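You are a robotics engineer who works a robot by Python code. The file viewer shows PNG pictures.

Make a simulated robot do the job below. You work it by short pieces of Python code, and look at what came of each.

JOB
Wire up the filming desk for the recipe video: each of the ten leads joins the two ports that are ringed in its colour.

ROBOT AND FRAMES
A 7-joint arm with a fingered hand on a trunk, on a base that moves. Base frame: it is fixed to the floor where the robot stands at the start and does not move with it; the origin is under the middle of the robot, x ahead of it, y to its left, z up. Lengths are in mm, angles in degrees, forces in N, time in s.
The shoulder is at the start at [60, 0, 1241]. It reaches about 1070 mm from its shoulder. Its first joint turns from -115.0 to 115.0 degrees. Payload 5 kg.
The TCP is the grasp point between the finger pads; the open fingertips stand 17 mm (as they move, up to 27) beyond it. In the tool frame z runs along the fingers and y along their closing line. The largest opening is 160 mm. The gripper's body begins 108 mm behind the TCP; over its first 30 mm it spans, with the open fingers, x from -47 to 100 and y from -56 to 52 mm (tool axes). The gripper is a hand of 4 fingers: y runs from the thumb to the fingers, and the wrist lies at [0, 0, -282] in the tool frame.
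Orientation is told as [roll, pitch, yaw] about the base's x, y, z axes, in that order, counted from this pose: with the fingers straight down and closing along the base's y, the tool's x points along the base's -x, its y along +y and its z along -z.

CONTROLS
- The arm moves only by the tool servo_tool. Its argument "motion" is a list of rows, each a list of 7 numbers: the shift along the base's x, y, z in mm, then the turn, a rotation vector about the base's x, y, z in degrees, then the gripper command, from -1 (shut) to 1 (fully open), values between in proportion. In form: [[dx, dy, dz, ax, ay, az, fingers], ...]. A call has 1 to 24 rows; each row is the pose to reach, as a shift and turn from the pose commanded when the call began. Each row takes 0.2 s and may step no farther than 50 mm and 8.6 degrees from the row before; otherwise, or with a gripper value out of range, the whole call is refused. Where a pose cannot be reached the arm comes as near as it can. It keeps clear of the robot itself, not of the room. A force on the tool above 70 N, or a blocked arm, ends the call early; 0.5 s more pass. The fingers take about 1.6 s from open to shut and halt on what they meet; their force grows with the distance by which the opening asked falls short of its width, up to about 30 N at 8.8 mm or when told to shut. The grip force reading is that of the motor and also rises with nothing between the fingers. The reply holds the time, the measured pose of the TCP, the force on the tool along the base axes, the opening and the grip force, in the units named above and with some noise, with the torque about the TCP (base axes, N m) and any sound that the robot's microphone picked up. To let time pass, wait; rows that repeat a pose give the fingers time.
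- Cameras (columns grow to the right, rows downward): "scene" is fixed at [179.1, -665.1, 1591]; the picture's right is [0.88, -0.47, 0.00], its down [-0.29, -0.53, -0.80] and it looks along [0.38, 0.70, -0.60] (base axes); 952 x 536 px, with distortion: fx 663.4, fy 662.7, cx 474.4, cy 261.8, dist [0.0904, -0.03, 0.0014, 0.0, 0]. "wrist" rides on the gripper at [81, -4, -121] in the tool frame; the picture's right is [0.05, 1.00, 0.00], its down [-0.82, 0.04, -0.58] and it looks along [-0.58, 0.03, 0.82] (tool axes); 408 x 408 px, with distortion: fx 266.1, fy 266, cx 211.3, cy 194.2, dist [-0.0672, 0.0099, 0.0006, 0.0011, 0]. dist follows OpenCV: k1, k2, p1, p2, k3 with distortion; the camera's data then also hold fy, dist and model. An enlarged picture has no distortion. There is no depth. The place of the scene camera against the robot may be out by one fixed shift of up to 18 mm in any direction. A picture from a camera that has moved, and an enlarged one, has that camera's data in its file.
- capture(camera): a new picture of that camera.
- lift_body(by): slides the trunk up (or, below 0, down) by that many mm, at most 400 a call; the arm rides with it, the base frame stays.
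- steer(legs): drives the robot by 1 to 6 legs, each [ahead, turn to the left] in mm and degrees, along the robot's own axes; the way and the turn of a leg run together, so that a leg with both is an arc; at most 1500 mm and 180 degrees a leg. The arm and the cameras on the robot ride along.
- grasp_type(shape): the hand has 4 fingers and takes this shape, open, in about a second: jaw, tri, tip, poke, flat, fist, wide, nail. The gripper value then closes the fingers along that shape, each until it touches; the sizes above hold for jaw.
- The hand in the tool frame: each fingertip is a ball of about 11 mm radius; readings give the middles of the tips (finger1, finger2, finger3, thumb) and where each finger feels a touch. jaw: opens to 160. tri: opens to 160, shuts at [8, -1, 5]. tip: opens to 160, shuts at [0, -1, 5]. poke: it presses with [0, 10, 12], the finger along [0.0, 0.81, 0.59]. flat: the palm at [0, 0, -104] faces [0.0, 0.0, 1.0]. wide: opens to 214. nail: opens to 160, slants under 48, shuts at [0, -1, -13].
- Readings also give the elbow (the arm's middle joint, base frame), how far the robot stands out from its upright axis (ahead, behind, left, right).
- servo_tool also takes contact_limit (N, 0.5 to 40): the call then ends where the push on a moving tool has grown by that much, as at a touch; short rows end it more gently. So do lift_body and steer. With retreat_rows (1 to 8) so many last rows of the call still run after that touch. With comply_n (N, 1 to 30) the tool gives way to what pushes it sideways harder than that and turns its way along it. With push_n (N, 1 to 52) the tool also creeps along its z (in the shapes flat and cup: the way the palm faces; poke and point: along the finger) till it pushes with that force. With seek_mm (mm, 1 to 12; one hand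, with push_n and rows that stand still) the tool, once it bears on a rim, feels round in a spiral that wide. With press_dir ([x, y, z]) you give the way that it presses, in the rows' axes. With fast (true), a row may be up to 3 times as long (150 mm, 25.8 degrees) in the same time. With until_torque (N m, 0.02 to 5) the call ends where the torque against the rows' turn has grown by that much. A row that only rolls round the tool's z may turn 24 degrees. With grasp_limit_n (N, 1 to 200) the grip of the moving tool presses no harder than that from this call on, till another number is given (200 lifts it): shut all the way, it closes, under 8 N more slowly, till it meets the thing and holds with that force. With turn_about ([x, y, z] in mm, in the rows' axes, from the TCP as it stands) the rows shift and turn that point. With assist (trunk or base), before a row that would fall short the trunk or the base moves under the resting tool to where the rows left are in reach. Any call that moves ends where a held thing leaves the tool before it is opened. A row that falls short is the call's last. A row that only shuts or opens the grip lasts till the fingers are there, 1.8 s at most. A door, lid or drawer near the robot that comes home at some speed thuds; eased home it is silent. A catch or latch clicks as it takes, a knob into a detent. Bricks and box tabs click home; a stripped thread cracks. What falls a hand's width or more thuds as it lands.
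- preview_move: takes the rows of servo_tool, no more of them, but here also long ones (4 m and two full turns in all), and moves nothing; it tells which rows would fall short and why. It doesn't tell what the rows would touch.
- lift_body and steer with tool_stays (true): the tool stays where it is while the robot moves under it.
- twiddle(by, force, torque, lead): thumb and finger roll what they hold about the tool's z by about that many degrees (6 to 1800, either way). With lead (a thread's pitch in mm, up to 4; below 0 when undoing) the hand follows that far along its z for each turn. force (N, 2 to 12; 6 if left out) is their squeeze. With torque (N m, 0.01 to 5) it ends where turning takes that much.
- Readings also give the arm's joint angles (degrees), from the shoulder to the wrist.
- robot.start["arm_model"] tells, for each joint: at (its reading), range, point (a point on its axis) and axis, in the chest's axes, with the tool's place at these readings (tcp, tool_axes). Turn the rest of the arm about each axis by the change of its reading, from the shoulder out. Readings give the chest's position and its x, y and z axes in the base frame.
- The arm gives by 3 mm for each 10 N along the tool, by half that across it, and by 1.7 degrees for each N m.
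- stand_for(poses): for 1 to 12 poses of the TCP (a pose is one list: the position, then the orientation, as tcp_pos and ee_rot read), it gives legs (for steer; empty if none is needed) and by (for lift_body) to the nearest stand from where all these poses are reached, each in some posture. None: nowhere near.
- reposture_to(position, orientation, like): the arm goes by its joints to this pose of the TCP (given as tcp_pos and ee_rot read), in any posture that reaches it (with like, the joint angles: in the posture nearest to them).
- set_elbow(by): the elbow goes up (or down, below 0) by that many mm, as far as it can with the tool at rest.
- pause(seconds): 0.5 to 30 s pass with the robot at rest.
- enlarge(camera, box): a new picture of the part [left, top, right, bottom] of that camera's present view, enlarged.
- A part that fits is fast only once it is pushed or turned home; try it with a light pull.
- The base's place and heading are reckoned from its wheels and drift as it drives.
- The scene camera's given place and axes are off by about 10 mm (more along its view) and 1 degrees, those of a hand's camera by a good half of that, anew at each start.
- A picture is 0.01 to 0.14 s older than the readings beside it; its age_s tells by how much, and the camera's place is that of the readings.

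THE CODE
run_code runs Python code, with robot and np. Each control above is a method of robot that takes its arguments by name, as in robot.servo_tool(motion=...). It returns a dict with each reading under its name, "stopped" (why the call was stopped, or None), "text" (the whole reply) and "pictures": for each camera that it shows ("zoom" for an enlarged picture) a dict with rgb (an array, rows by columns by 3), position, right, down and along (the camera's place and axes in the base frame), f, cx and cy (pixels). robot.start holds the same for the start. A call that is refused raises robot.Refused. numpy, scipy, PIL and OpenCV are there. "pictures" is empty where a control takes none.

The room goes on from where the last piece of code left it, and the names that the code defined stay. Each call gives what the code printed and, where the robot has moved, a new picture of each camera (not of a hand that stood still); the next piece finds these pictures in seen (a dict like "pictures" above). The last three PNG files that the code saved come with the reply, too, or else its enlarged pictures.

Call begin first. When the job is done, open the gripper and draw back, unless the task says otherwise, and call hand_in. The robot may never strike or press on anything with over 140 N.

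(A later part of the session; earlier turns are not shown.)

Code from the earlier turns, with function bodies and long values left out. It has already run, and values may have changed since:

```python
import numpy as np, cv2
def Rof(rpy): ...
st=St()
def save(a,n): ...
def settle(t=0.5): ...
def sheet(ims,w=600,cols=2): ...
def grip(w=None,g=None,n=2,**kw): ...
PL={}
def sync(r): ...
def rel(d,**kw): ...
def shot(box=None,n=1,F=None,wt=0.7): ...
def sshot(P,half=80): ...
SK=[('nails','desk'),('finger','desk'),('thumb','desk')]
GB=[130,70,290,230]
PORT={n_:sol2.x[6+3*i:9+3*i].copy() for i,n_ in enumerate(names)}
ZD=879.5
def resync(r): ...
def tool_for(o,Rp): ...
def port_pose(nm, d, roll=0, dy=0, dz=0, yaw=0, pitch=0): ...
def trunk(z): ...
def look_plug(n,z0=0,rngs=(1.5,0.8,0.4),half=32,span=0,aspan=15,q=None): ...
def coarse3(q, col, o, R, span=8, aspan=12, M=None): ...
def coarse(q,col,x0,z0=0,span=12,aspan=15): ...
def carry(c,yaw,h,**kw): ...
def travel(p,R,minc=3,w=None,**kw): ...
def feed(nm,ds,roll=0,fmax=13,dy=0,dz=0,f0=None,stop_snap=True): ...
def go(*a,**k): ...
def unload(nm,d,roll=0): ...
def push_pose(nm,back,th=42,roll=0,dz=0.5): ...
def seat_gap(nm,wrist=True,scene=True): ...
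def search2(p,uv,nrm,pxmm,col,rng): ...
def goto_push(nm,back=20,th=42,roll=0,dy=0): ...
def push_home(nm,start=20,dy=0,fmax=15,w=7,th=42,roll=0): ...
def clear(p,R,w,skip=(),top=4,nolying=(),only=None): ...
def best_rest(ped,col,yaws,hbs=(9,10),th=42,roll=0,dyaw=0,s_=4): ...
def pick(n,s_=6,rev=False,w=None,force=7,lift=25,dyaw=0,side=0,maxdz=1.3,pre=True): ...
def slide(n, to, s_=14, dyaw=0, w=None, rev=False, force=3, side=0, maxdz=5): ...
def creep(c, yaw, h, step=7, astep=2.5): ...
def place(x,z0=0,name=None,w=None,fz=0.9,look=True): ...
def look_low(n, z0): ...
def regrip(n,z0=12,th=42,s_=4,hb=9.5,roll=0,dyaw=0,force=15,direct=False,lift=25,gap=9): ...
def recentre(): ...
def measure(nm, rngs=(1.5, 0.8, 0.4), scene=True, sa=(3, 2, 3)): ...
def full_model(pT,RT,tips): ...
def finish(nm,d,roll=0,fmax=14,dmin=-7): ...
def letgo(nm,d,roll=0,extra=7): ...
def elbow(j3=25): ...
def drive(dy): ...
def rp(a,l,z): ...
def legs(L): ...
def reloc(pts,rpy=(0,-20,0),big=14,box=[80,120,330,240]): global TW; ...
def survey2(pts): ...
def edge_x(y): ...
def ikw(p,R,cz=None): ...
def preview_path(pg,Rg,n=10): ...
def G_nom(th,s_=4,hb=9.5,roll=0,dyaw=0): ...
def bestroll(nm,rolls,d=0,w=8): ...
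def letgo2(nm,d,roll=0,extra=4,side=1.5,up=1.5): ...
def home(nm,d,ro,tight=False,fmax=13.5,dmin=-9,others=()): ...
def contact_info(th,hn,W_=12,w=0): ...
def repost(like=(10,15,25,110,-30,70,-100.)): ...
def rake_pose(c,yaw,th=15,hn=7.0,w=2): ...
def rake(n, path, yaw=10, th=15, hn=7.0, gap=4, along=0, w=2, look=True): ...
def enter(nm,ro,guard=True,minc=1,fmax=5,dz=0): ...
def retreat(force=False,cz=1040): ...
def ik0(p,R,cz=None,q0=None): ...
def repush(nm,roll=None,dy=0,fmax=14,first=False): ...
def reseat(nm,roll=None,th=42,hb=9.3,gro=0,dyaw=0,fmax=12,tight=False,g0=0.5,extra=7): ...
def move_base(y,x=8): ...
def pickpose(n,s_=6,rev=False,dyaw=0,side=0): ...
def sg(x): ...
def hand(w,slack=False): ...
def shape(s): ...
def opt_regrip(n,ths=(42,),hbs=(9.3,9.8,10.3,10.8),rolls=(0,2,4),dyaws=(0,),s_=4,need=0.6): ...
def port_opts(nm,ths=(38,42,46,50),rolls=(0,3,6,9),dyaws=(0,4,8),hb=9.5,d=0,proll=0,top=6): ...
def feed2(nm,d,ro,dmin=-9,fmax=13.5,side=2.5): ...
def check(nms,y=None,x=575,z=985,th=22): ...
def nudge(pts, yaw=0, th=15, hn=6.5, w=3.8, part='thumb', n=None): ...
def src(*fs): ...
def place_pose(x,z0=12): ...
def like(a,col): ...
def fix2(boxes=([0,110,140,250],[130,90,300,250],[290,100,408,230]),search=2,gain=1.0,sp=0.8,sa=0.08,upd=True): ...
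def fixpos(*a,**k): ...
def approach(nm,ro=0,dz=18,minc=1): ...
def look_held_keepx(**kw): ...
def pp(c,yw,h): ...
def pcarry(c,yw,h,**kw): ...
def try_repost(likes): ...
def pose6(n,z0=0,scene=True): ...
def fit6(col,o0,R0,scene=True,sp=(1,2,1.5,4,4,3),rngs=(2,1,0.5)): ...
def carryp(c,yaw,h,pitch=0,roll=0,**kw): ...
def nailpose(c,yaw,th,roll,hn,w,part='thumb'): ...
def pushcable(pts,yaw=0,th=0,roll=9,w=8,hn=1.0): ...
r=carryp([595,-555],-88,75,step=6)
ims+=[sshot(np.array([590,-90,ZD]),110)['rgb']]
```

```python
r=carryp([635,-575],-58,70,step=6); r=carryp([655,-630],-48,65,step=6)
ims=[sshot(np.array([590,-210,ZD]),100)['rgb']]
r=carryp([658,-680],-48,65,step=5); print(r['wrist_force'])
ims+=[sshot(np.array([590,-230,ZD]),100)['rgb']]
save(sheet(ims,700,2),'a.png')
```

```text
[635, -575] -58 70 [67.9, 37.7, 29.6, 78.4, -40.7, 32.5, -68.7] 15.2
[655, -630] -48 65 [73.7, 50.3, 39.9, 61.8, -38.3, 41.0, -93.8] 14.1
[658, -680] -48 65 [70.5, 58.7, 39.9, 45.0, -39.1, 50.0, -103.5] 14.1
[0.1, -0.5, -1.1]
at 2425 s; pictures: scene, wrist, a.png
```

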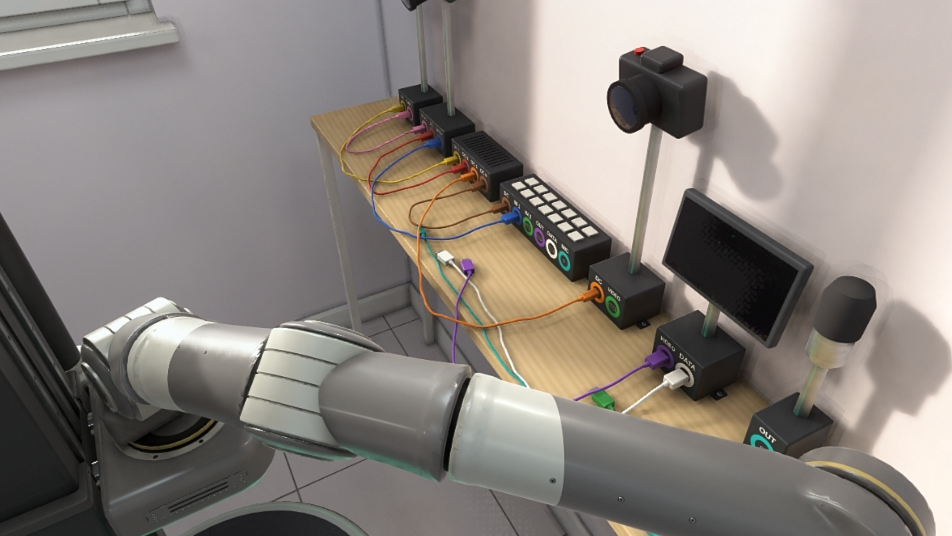

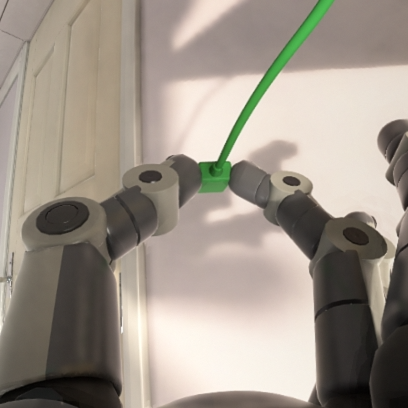

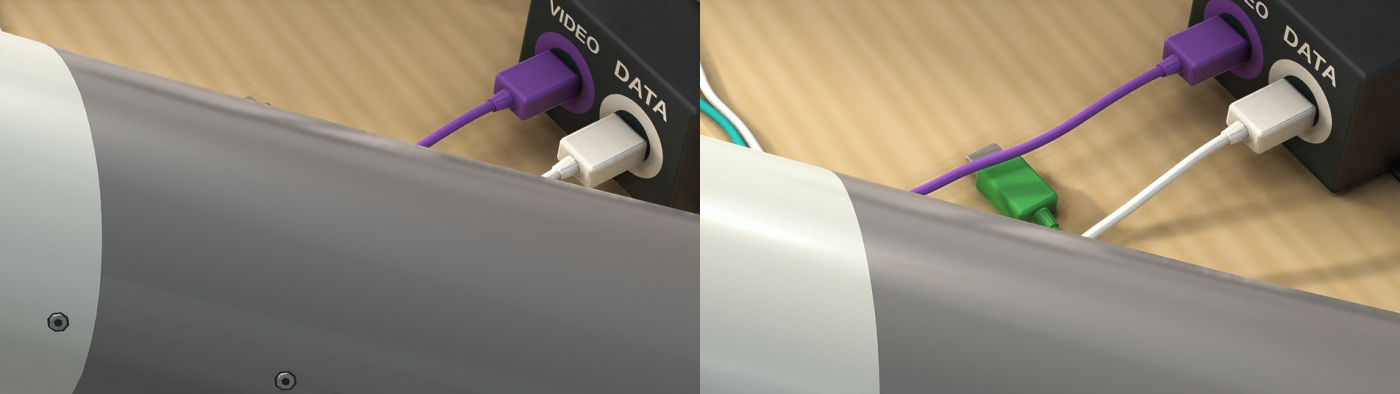

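```python
r=carryp([658,-700],-52,70,step=4)
ims=[sshot(np.array([590,-250,ZD]),100)['rgb']]
r=carryp([658,-720],-58,72,step=4); print(r['wrist_force'])
ims+=[sshot(np.array([590,-250,ZD]),100)['rgb']]
save(sheet(ims,700,2),'a.png')
```

```text
Traceback (most recent call last):
  File "code295", line 1, in <module>
    r=carryp([658,-700],-52,70,step=4)
  File "code278", line 4, in carryp
    r=travel(pg,Rg,guard=False,**kw); print(c,yaw,h,r['joint angles'],r['grip_width']); return r
  File "code52", line 8, in travel
    if c[0]<min(minc,c0-0.5): raise RuntimeError('path %s at %.2f'%(c,t))
                              ^^^^^^^^^^^^^^^^^^^^^^^^^^^^^^^^^^^^^^^^^^^
RuntimeError: path (1.5, 'idleF', 'wall') at 0.50
at 2425 s; pictures: scene, wrist
```

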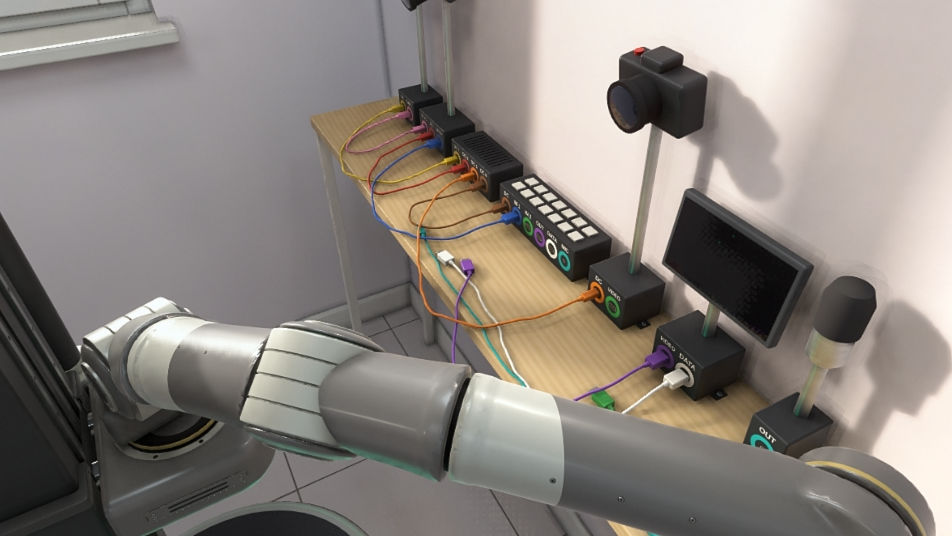

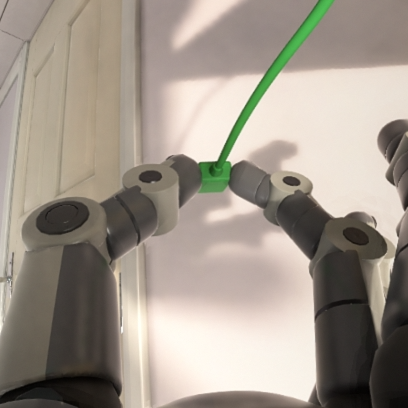

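```python
r=carryp([635,-685],-48,68,step=5)
r=carryp([625,-710],-58,72,step=4)
ims=[sshot(np.array([590,-250,ZD]),100)['rgb']]
r=carryp([615,-735],-66,76,step=4); print(r['wrist_force'])
ims+=[sshot(np.array([590,-250,ZD]),100)['rgb']]
save(sheet(ims,700,2),'a.png')
```

```text
[635, -685] -48 68 [73.8, 56.9, 40.8, 48.7, -37.9, 48.6, -104.3] 14.0
[625, -710] -58 72 [69.1, 56.8, 33.4, 44.9, -40.6, 49.1, -92.1] 14.0
[615, -735] -66 76 [65.0, 59.0, 27.7, 37.9, -43.1, 52.6, -84.7] 14.1
[0.5, -0.2, 0.0]
at 2430 s; pictures: scene, wrist, a.png
```

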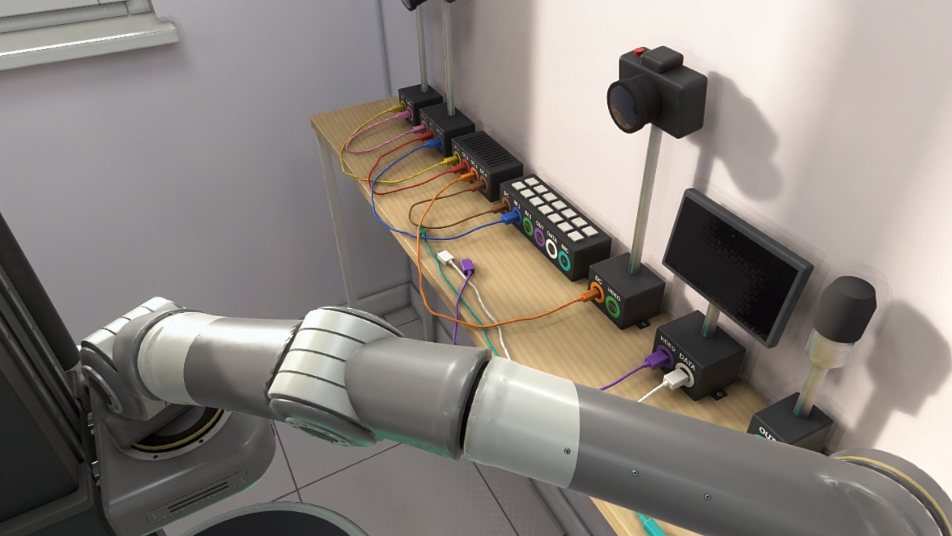

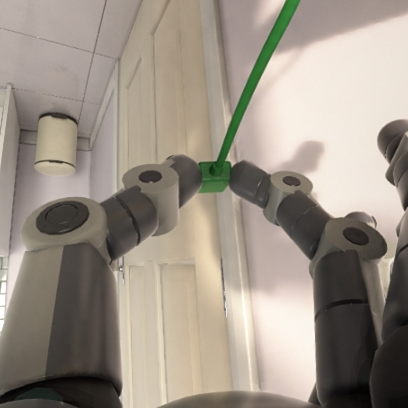

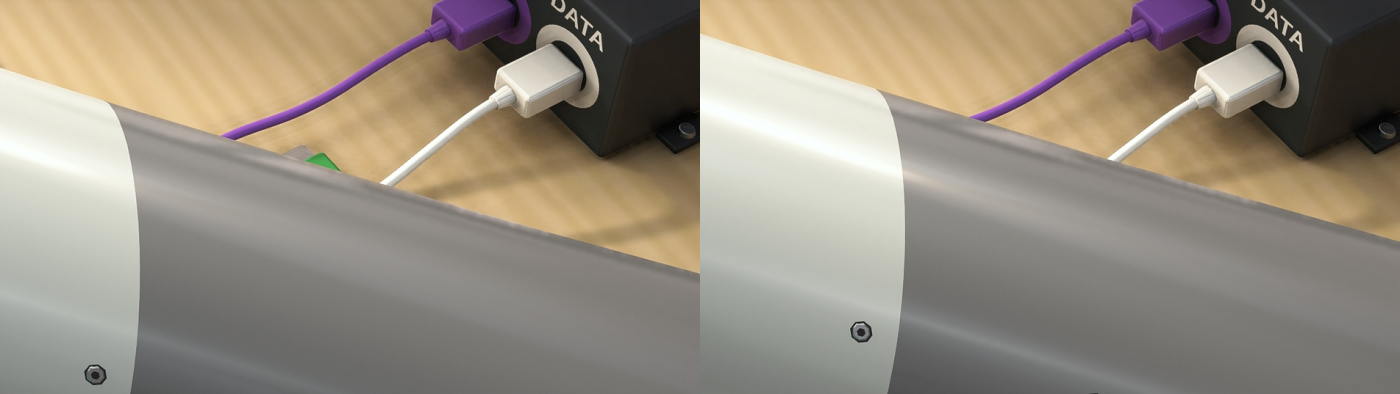

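```python
r=carryp([600,-735],-72,100,step=5)
ims=[]
for by in (70,70):
    r=robot.lift_body(by=float(by)); resync(r); print(r['wrist_force'],r['grip_width'],r['chest position'])
    ims+=[sshot(np.array([590,-320,ZD]),110)['rgb']]
save(sheet(ims,700,2),'a.png')
```

```text
[600, -735] -72 100 [63.6, 56.0, 23.9, 39.0, -44.7, 54.3, -78.1] 14.1
[-0.6, -0.4, 0.4] 14.1 [6.2, 30.1, 1058.7]
[-0.1, -0.5, -0.2] 14.1 [6.7, 30.6, 1130.2]
at 2434 s; pictures: scene, wrist, a.png
```

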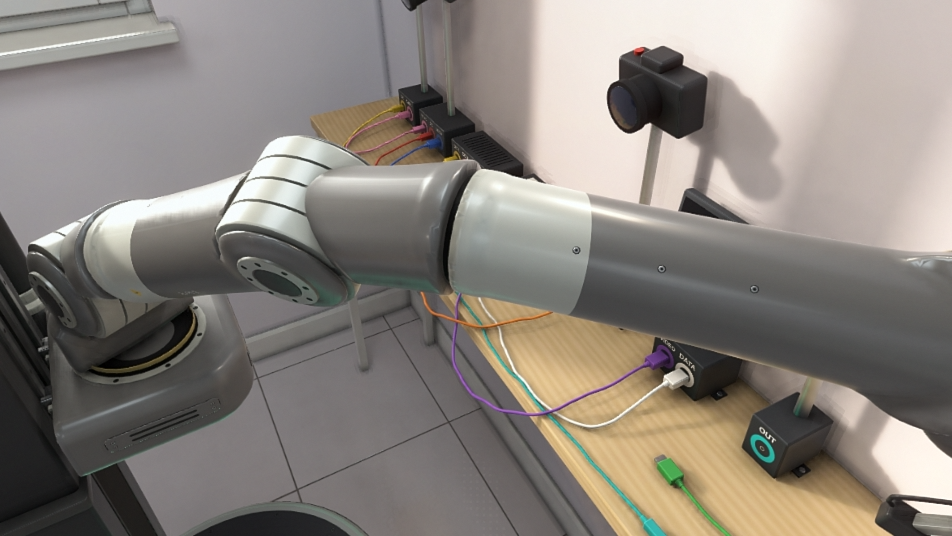

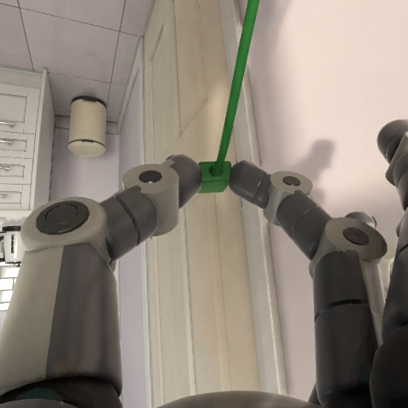

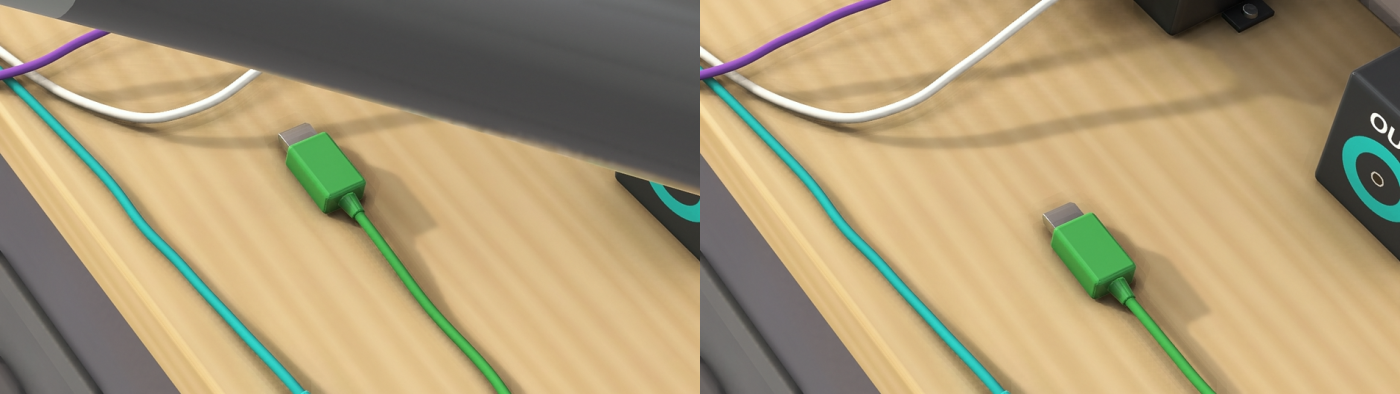

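```python
ims=[]
r=carryp([585,-610],-60,320,step=14); r=carryp([585,-460],-40,360,step=14)
ims.append(robot.capture(camera='scene')['pictures']['scene']['rgb'])
r=carryp([570,-310],-20,360,step=14)
save(ims[0],'a.png')
```

```text
[585, -610] -60 320 [74.9, 34.2, 35.4, 68.9, -38.4, 48.0, -82.1] 14.5
[585, -460] -40 360 [95.3, 21.2, 57.8, 88.1, -21.8, 45.6, -103.3] 14.5
[570, -310] -20 360 [97.6, 1.6, 50.8, 103.5, 19.6, 53.8, -150.0] 14.5
at 2443 s; pictures: scene, wrist, a.png
```

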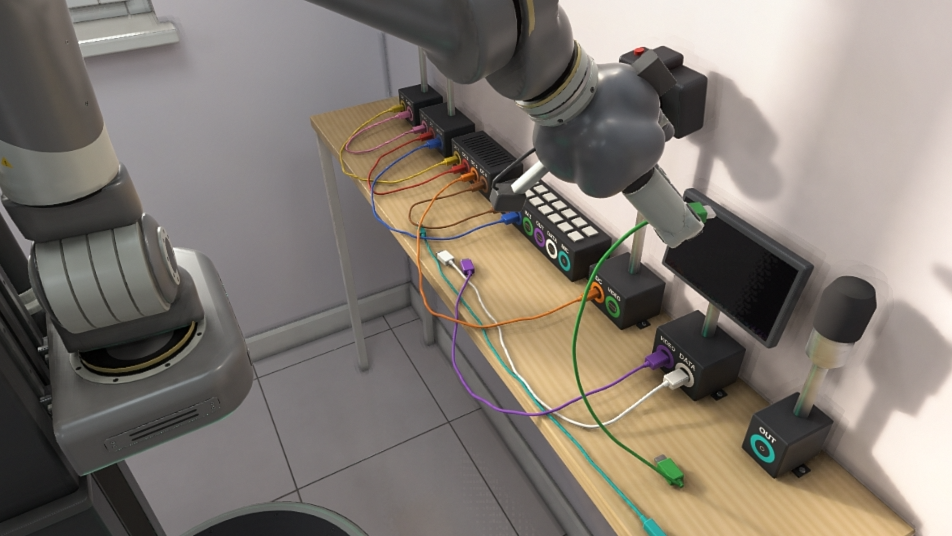

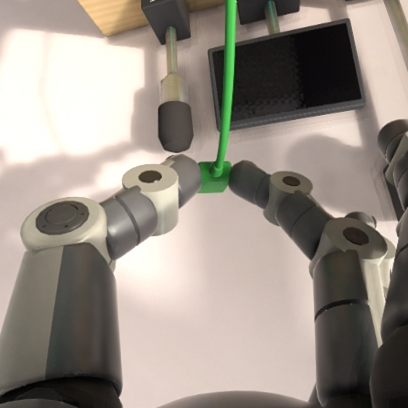

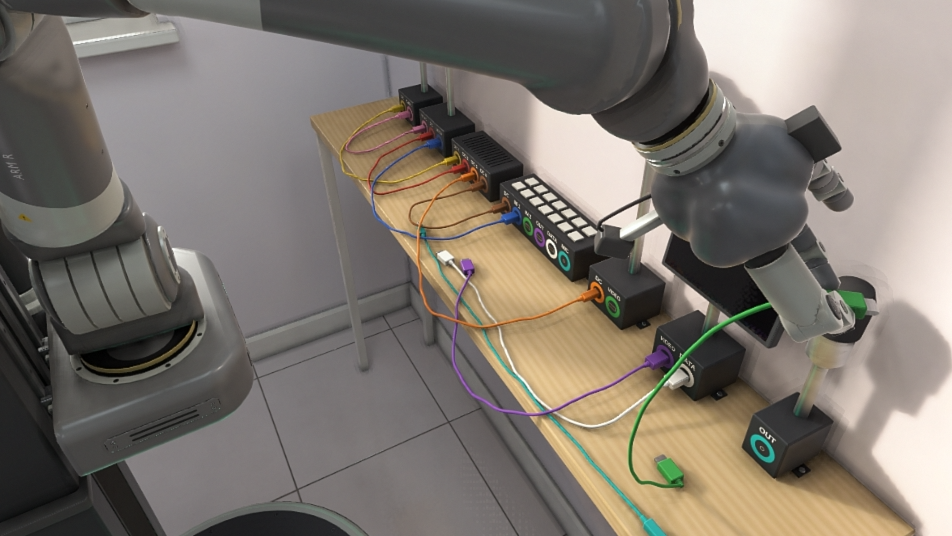

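```python
ims=[]
r=carryp([550,-200],-15,300,12,step=12); r=carryp([530,-90],-8,210,20,step=12)
ims.append(sshot(np.array([560,-320,ZD]),110)['rgb'])
r=carryp([520,-20],0,140,22,step=8)
ims.append(sshot(np.array([560,-320,ZD]),110)['rgb'])
save(sheet(ims,700,2),'a.png')
```

```text
[550, -200] -15 300 [91.9, -5.3, 52.0, 111.5, 13.9, 60.1, -145.0] 14.5
[530, -90] -8 210 [84.1, -6.8, 55.8, 123.2, 14.7, 54.1, -140.9] 14.5
[520, -20] 0 140 [78.0, -1.0, 61.1, 130.5, 13.5, 42.0, -134.8] 14.5
at 2452 s; pictures: scene, wrist, a.png
```

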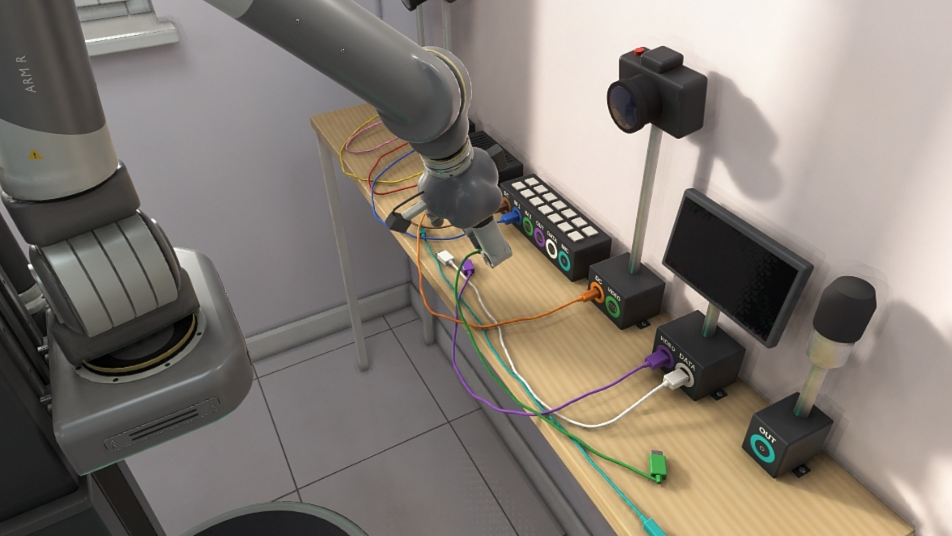

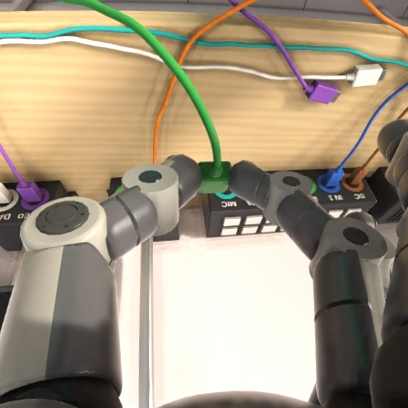

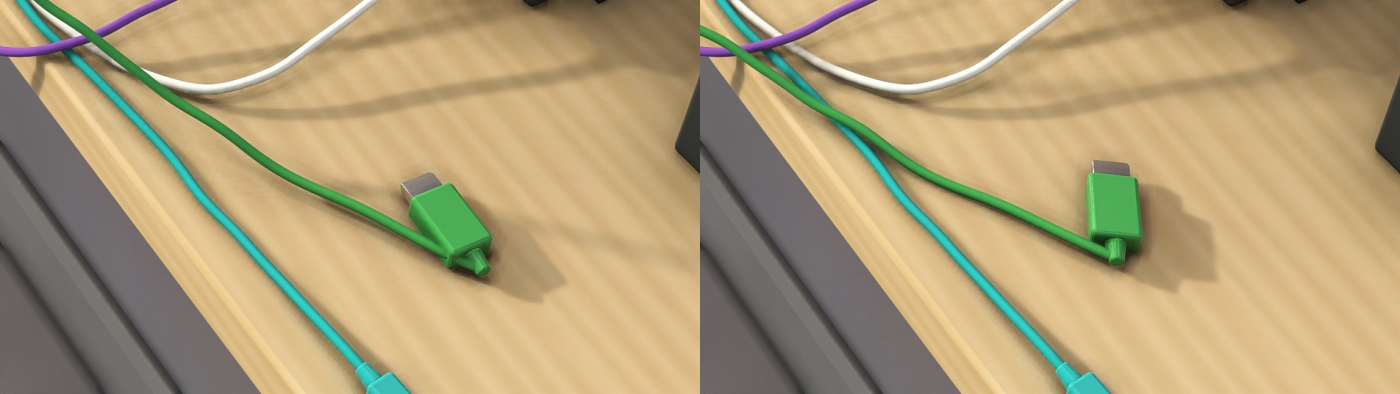

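```python
ims=[]
r=carryp([528,5],0,135,22,step=5); ims.append(sshot(np.array([560,-330,ZD]),80)['rgb'])
r=carryp([535,25],0,130,22,step=5); ims.append(sshot(np.array([560,-330,ZD]),80)['rgb'])
save(sheet(ims,700,2),'a.png')
```

```text
[528, 5] 0 135 [75.1, 0.9, 63.0, 130.4, 10.3, 39.0, -127.0] 14.5
[535, 25] 0 130 [72.3, 2.9, 63.8, 130.3, 7.4, 36.5, -120.4] 14.5
at 2455 s; pictures: scene, wrist, a.png
```

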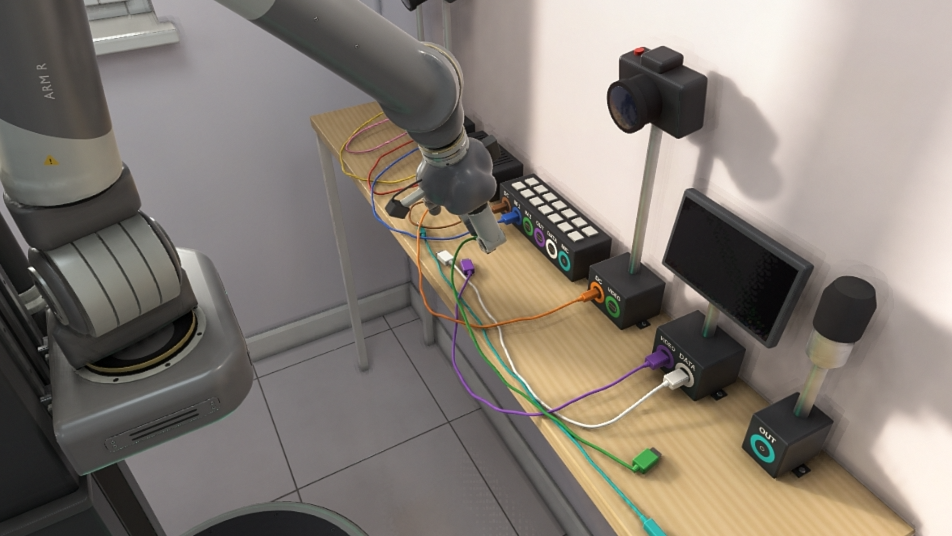

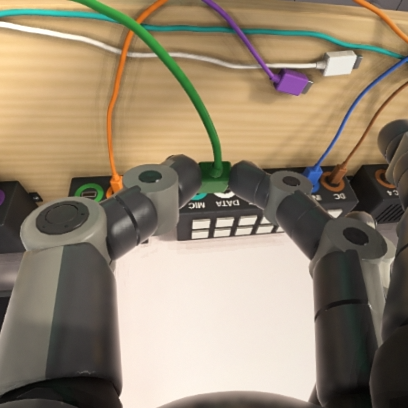

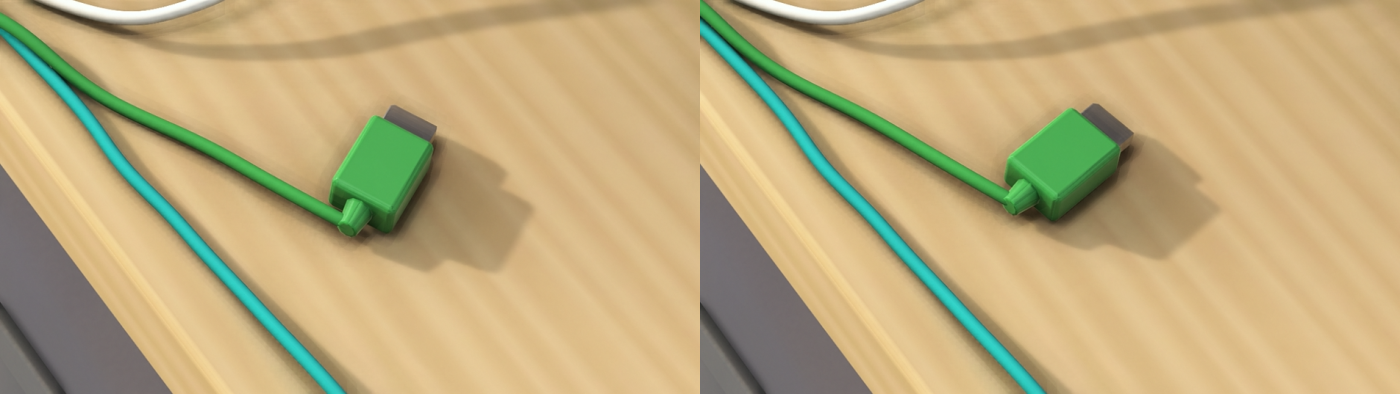

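```python
r=carryp([540,50],0,128,22,step=5); z0=sshot(np.array([560,-330,ZD]),80)['rgb']
r=carryp([560,-30],-8,190,20,step=10); r=carryp([590,-95],-5,185,12,step=10); print(st.last['chest position'])
r=robot.lift_body(by=-90.); resync(r); trunk(945); sync(settle(0.5)); print(st.last['joint angles'])
r=carryp([606,-100],0,64,0,step=8); sync(settle(0.5))
recentre(); ims=measure('B_green',rngs=(2,1.2,0.8,0.4),sa=(4,3,4)); ims+=measure('B_green')
for d in (13,8,4,0): print(d,clear(*tool_for(*port_pose('B_green',d,0)),14,top=3))
save(sheet(ims+[z0],380,5),'a.png')
```

```text
[540, 50] 0 128 [68.1, 4.1, 64.0, 130.2, 3.9, 34.7, -112.8] 14.5
[560, -30] -8 190 [73.6, -1.6, 58.0, 123.1, 7.3, 45.6, -121.6] 14.5
[590, -95] -5 185 [82.3, 6.0, 60.3, 122.5, 13.5, 35.6, -134.5] 14.5
[7.0, 30.1, 1131.9]
[85.8, -4.9, 58.2, 113.7, 15.9, 55.8, -143.3]
[606, -100] 0 64 [82.1, -2.5, 52.5, 123.2, 41.5, 41.9, -169.0] 14.5
recentre 0.3
fix2 [ 0.07 -0.1  -0.19] [-0.14  0.25  0.15] [('M_purple', 0.66), ('M_white', 0.63), ('S_white', 1.0), ('S_teal', 1.0)]
scene [-0.15  0.11  0.27] 2
measure [-0.81 -0.12  0.28  1.13 -0.56  0.45] [(47, 51), (56, 61)] 98 sd [0.1 0.2 0.1 0.8 0.4 0.6]
fix2 [-0.01  0.   -0.  ] [-0.07  0.12  0.07] [('M_purple', 0.66), ('M_white', 0.64), ('S_white', 1.0), ('S_teal', 1.0)]
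scene [-0.02  0.33  0.1 ] 2
measure [ 0.02 -0.08  0.01  0.2   0.08  0.21] [(47, 51), (56, 61)] 96 sd [0.1 0.2 0.1 0.8 0.4 0.6]
13 [(3.4, 'finger', 'boot_B_orange'), (7.0, 'nails', 'plug_B_orange'), (7.2, 'finger', 'plug_B_orange')]
8 [(3.1, 'finger', 'boot_B_orange'), (3.6, 'finger', 'plug_B_orange'), (6.6, 'idleFs', 'S')]
4 [(1.1, 'finger', 'plug_B_orange'), (2.6, 'idleFs', 'S'), (3.1, 'finger', 'boot_B_orange')]
0 [(-1.4, 'idleFs', 'S'), (-0.5, 'finger', 'plug_B_orange'), (3.0, 'finger', 'boot_B_orange')]
at 2468 s; pictures: scene, wrist, a.png
```

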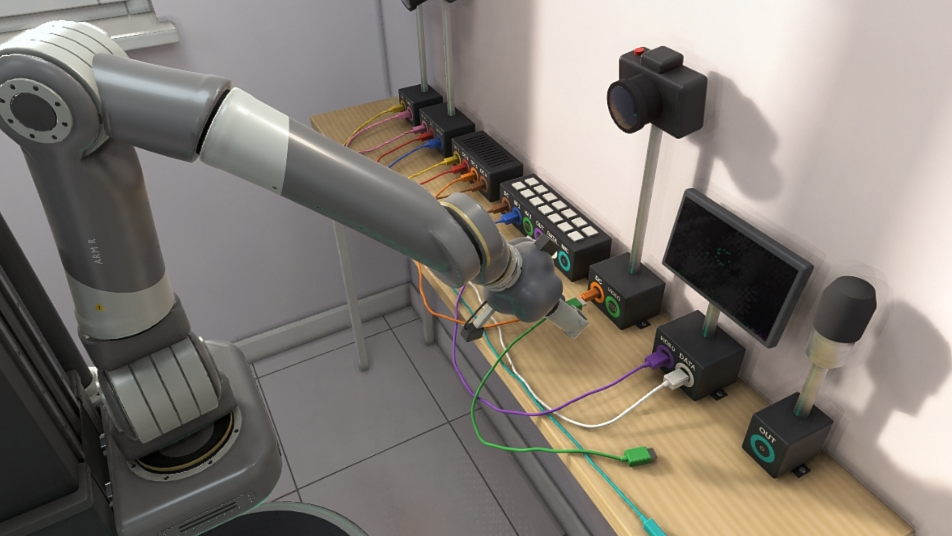

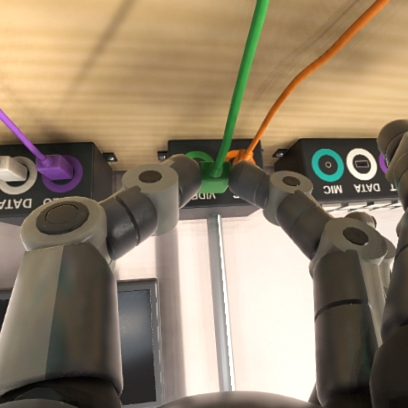

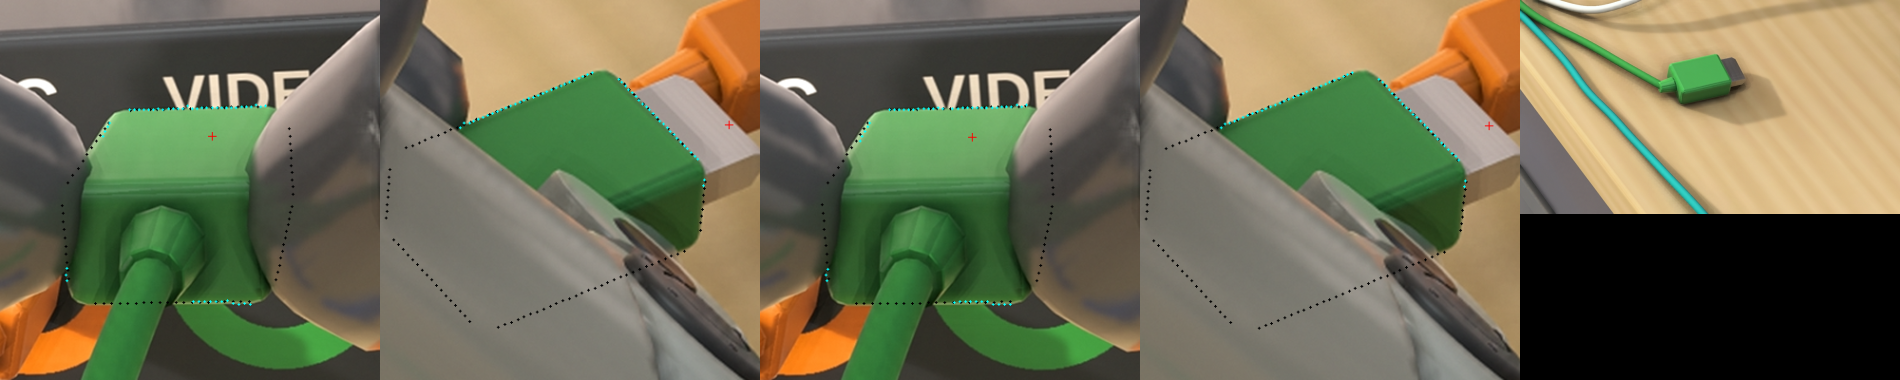

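```python
print(preview_path(*tool_for(*port_pose('B_green',0,0))))
r=travel(*tool_for(*port_pose('B_green',30,0,dz=22)),guard=False); print(r['joint angles']); ims=measure('B_green')
ims+=approach('B_green',0)
d=feed('B_green',[9.5,8,6.5,5],0,fmax=5)
save(sheet(ims[2:]+[sshot(PORT['B_green'],9)['rgb']],450,3),'a.png'); print(d,st.last['joint angles'])
```

```text
every row is in reach
[78.1, 5.1, 54.2, 119.5, 32.6, 33.6, -156.9]
fix2 [-0.48 -1.05  1.17] [0.16 0.04 0.02] [('M_purple', 0.69), ('B_green', 0.38), ('S_white', 0.33), ('S_teal', 1.0)]
scene [-0.12  0.12  0.19] 2
measure [ 0.05  0.14 -0.25  0.42 -0.4   0.29] [(50, 50), (46, 59)] 91 sd [0.1 0.2 0.1 0.7 0.3 0.6]
fix2 [ 0.56  1.86 -0.16] [ 0.21 -0.03  0.34] [('M_purple', 0.68), ('S_teal', 1.0)]
fix2 [ 1.12  0.22 -1.04] [ 0.18 -0.05 -0.11] [('M_purple', 0.51), ('B_green', 0.42), ('S_teal', 0.97)]
fix2 [-0.87 -0.24  0.41] [-0.23  0.15 -0.16] [('M_purple', 0.55), ('B_green', 0.43), ('S_teal', 0.96)]
scene [-0.28  0.02  0.17] 2
measure [-0.   -0.13 -0.03 -0.35  0.05 -0.1 ] [(50, 51), (34, 59)] 78 sd [0.1 0.2 0.1 0.7 0.3 0.7]
fix2 [-0.06 -0.07  0.23] [-0.14 -0.   -0.26] [('M_purple', 0.59), ('B_green', 0.38), ('S_teal', 0.95)]
[72.3, 10.5, 51.9, 118.4, 27.0, 26.9, -149.0] [0.06, -0.12, -0.41]
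9.5 [-0.  -0.1  0.3] w 14.5 gf 14.3 idle False False [94.6, 4.0]
8 [-0.8  0.3 -0.1] w 14.5 gf 13.9 idle False False [94.6, 4.0]
6.5 [-1.6  0.1 -0.1] w 14.6 gf 14.3 idle False False [94.6, 4.0]
5 [-3.4  0.1 -0.5] w 14.7 gf 13.9 idle False False [94.6, 4.0]
5 [71.0, 11.6, 51.0, 117.4, 25.3, 27.1, -148.0]
at 2476 s; pictures: scene, wrist, a.png
```

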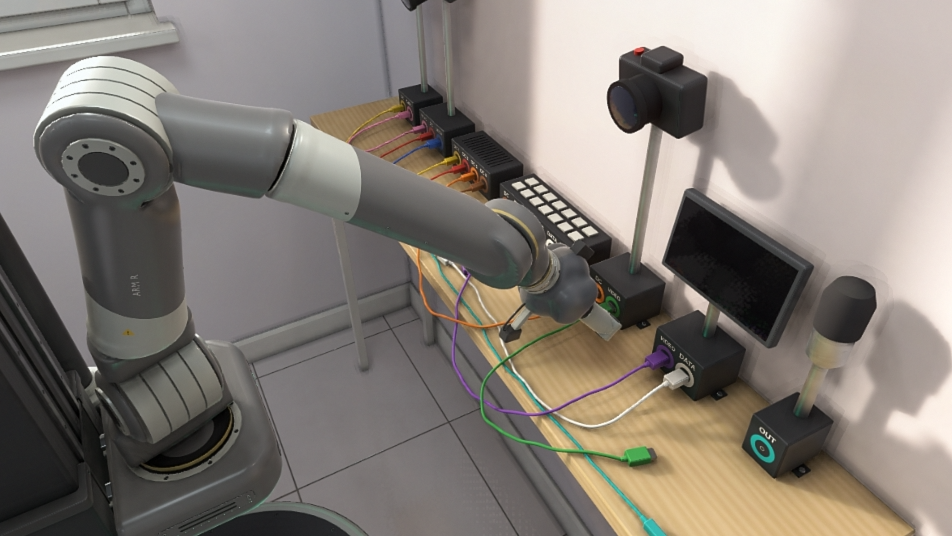

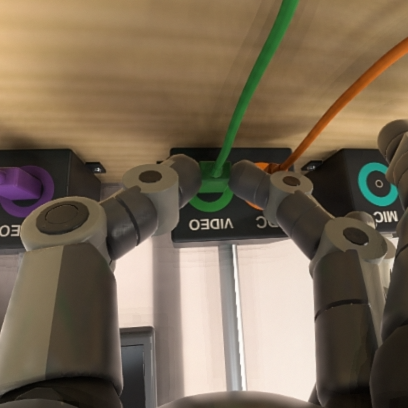

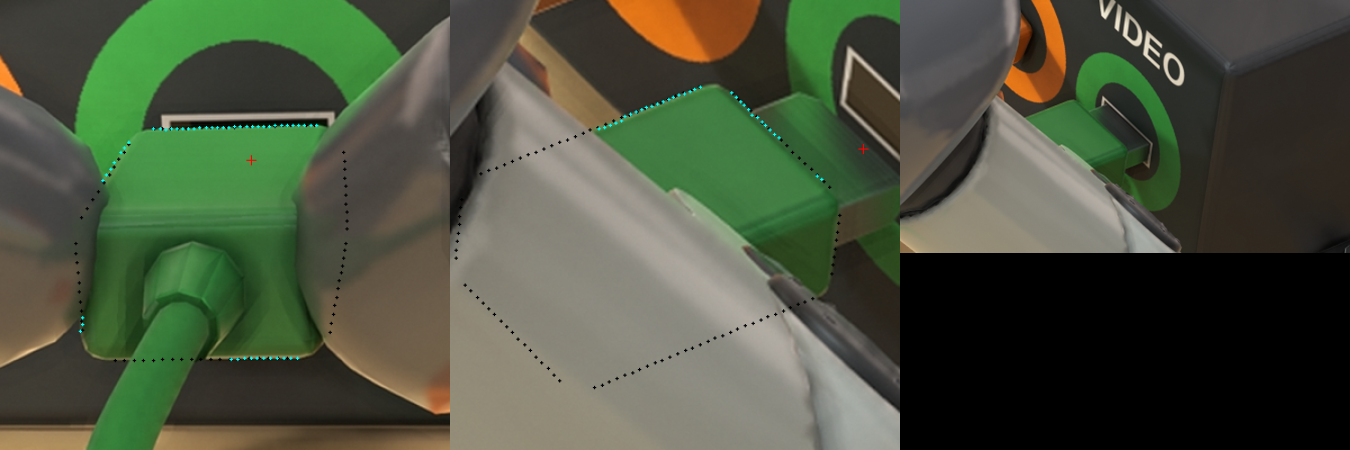

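```python
d=feed2('B_green',5,0,dmin=2,fmax=11,side=2.5)
letgo2('B_green',d,0,extra=3,side=-2.0)
r=rel([-8,0,18],step=8); r=grip(30); st.w=30
x,ims=seat_gap('B_green')
nm='B_green'
for ro_ in (4,8,12): print(ro_,clear(*push_pose(nm,4,42,ro_),7,skip=[(k,b+nm) for k in('finger','thumb','nails') for b in('plug_','boot_')],top=3))
save(sheet(ims,400,3),'a.png')
```

```text
feed 4:-5/0.3/0.2 3:-5/0.8/0.5 2:-6/0.0/0.1 w 14.8 14.2 None [None, [0.0, 10.0, 5.5], None, [-0.2, -9.0, 5.3]]
unloaded at 4.7 [-0.86, 0.02, 0.19]
open [-0.15, -0.06, -0.04] [None, [0.1, 29.0, 8.7], None, None] 24.4
gap B_green [ 5.33 -0.09  0.23  0.17 -1.23 -0.42] 164 182
4 [(1.7, 'finger', 'boot_B_orange'), (2.9, 'finger', 'plug_B_orange'), (9.9, 'nails', 'plug_B_orange')]
8 [(3.8, 'finger', 'boot_B_orange'), (3.9, 'finger', 'plug_B_orange'), (9.4, 'nails', 'plug_B_orange')]
12 [(4.9, 'finger', 'plug_B_orange'), (5.7, 'finger', 'boot_B_orange'), (9.0, 'nails', 'plug_B_orange')]
at 2487 s; pictures: scene, wrist, a.png
```

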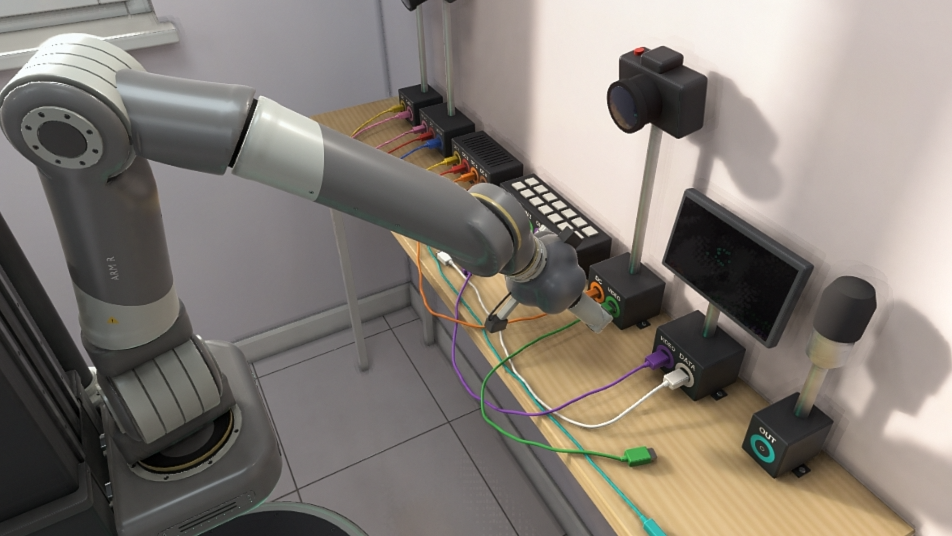

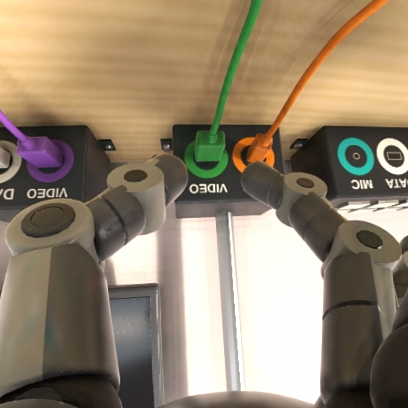

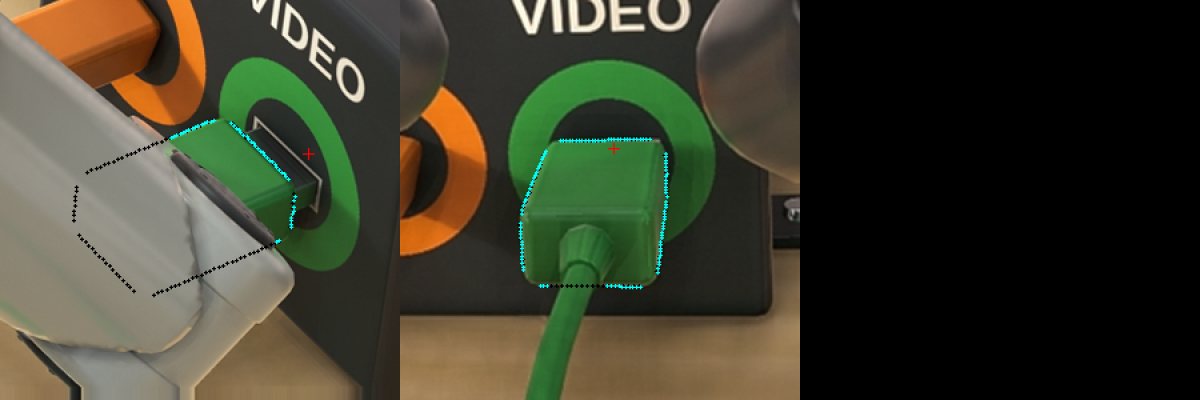

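```python
ims=repush('B_green',7,0); print(st.last['joint angles'])
ims+=seat_gap('B_orange')[1]
save(sheet(ims,400,4),'a.png')
```

```text
[(3.3, 'finger', 'boot_B_orange'), (5.1, 'finger', 'plug_B_orange'), (9.9, 'nails', 'plug_B_orange')]
fix2 [ 0.28 -0.61 -0.19] [0.11 0.13 0.26] [('M_purple', 0.68), ('M_white', 0.55), ('B_orange', 0.74), ('B_green', 0.57), ('S_white', 0.95), ('S_teal', 1.0)]
at push w 17.7 gf 0.1 F [-0.06, 0.0, -0.21] tips [-0.3, 19.9, 7.0] [-0.4, -21.5, 3.9] [29.7, 123.1, -13.2] touch None 
HEARD snap
push 14:-3/-0/-0 w8 13:-4/-1/-1 w7 12:-6/-1/-0 w7 11:-6/-0/-0 w7 10:-7/-0/-0 w7 9:-8/-1/-0 w9 8:-10/-1/-0 w9 7:-11/-2/0 w9 6:-9/-1/-0 w9 5:-9/-2/0 w9 4:-10/-1/0 w9 3:-13/-1/-0 w9 2:-16/0/-0 w9
gap B_green [ 1.05 -0.18  0.44  0.97  0.93  0.51] 180 216
[77.5, 4.0, 53.5, 120.8, 38.2, 31.6, -155.0]
gap B_orange [-0.07  0.11  0.11 15.34 -0.54 -0.12] 196 203
at 2513 s; pictures: scene, wrist, a.png
```

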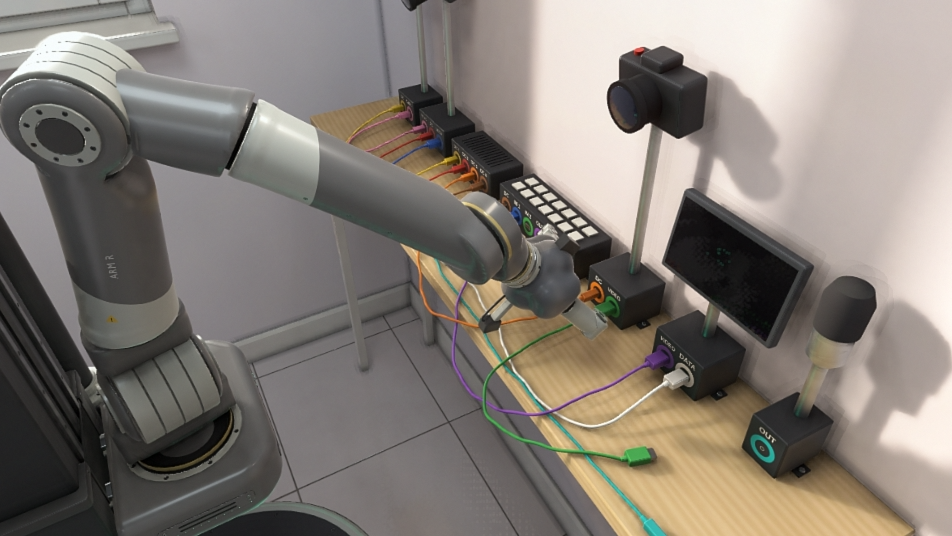

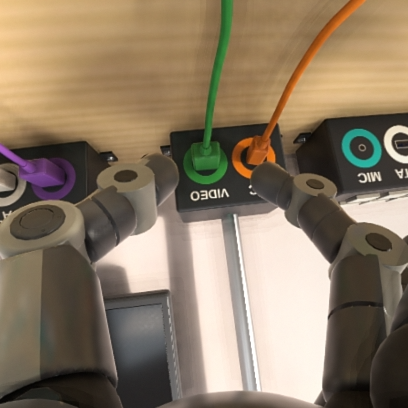

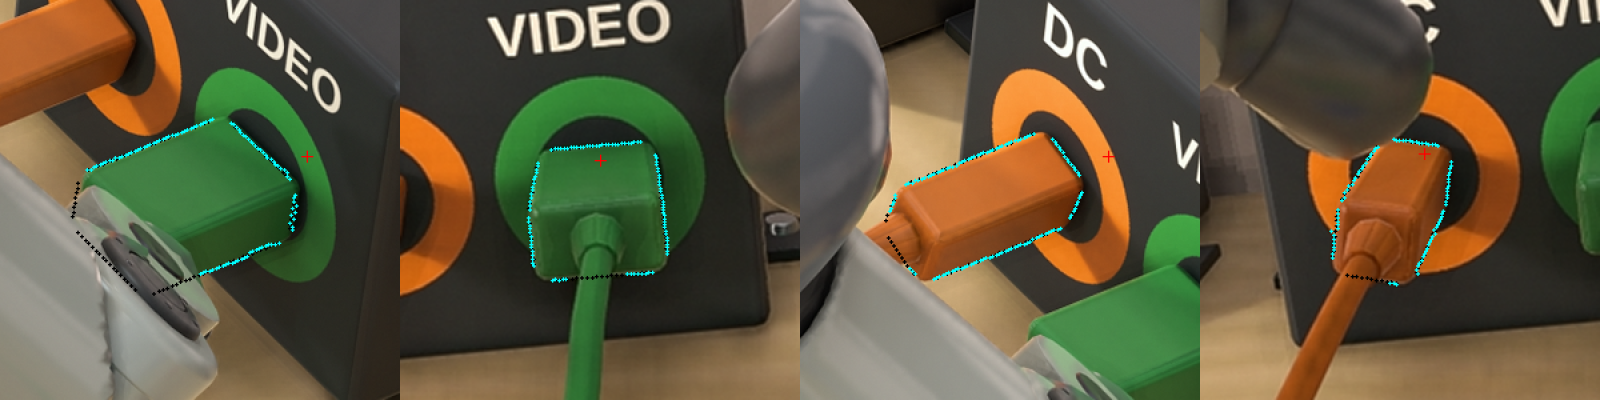

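```python
ims=check(['B_green'],y=-100,x=580,z=990); print(st.last['joint angles'])
trunk(1040)
r=travel([545,-335,1000],Rof([0,-5,-20]),w=110,guard=False); print(r['joint angles']); sync(settle(0.5)); fixpos()
PL['green+']=np.array([552,-335,-15.]); PL['green+'],i1=look_plug('green+',span=14,aspan=25); PL['teal-'],i2=look_plug('teal-',span=4,aspan=8)
pg,Rg=pickpose('green+',8); print(clear(pg,Rg,28,SK,nolying=['green+'],top=3),ik0(pg,Rg,1040))
st.col='green'; out=port_opts('S_green',ths=(38,42,46,50),rolls=(6,9,12),dyaws=(3,6,9),hb=9.7,d=5,top=6)
save(sheet(ims+[i1['im'],i2['im']],400,4),'a.png')
```

```text
gap B_green [0.31 0.09 0.12 1.37 1.76 1.12] 238 247
[71.2, 0.7, 52.3, 107.0, -8.7, 60.6, -127.8]
[64.9, 28.0, 35.4, 84.9, -38.6, 79.7, -118.9]
fix2 [0.49 0.52 0.28] [-0.05  0.02 -0.15] [('X_teal', 1.0), ('M_white', 0.51)]
look green+ [ 560.51 -318.87   11.31] d [ 8.51 16.13 26.31] 20 144 0.3017406165599823
look teal- [ 516.26 -401.75  -87.04] d [ 0.15 -0.31 -0.07] 117 119 0.9882110953330994
[(24.0, 'idleF', 'desk'), (24.0, 'idleR', 'desk'), (41.8, 'thumb', 'teal-boot')] ([61, 37, 35, 87, -43, 73, -141], np.float64(0.0))
(38, 12, 9, [(1.0, 'finger', 'plug_S_blue'), (1.1, 'nails', 'plug_S_blue')])
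(42, 12, 9, [(1.0, 'finger', 'plug_S_blue'), (1.2, 'nails', 'plug_S_blue')])
(46, 12, 9, [(1.0, 'finger', 'plug_S_blue'), (1.2, 'nails', 'plug_S_blue')])
(50, 12, 9, [(1.0, 'finger', 'plug_S_blue'), (1.2, 'nails', 'plug_S_blue')])
(38, 9, 9, [(0.5, 'finger', 'plug_S_blue'), (1.2, 'nails', 'plug_S_blue')])
(38, 12, 6, [(0.5, 'finger', 'plug_S_blue'), (1.2, 'nails', 'plug_S_blue')])
at 2521 s; pictures: scene, wrist, a.png
```

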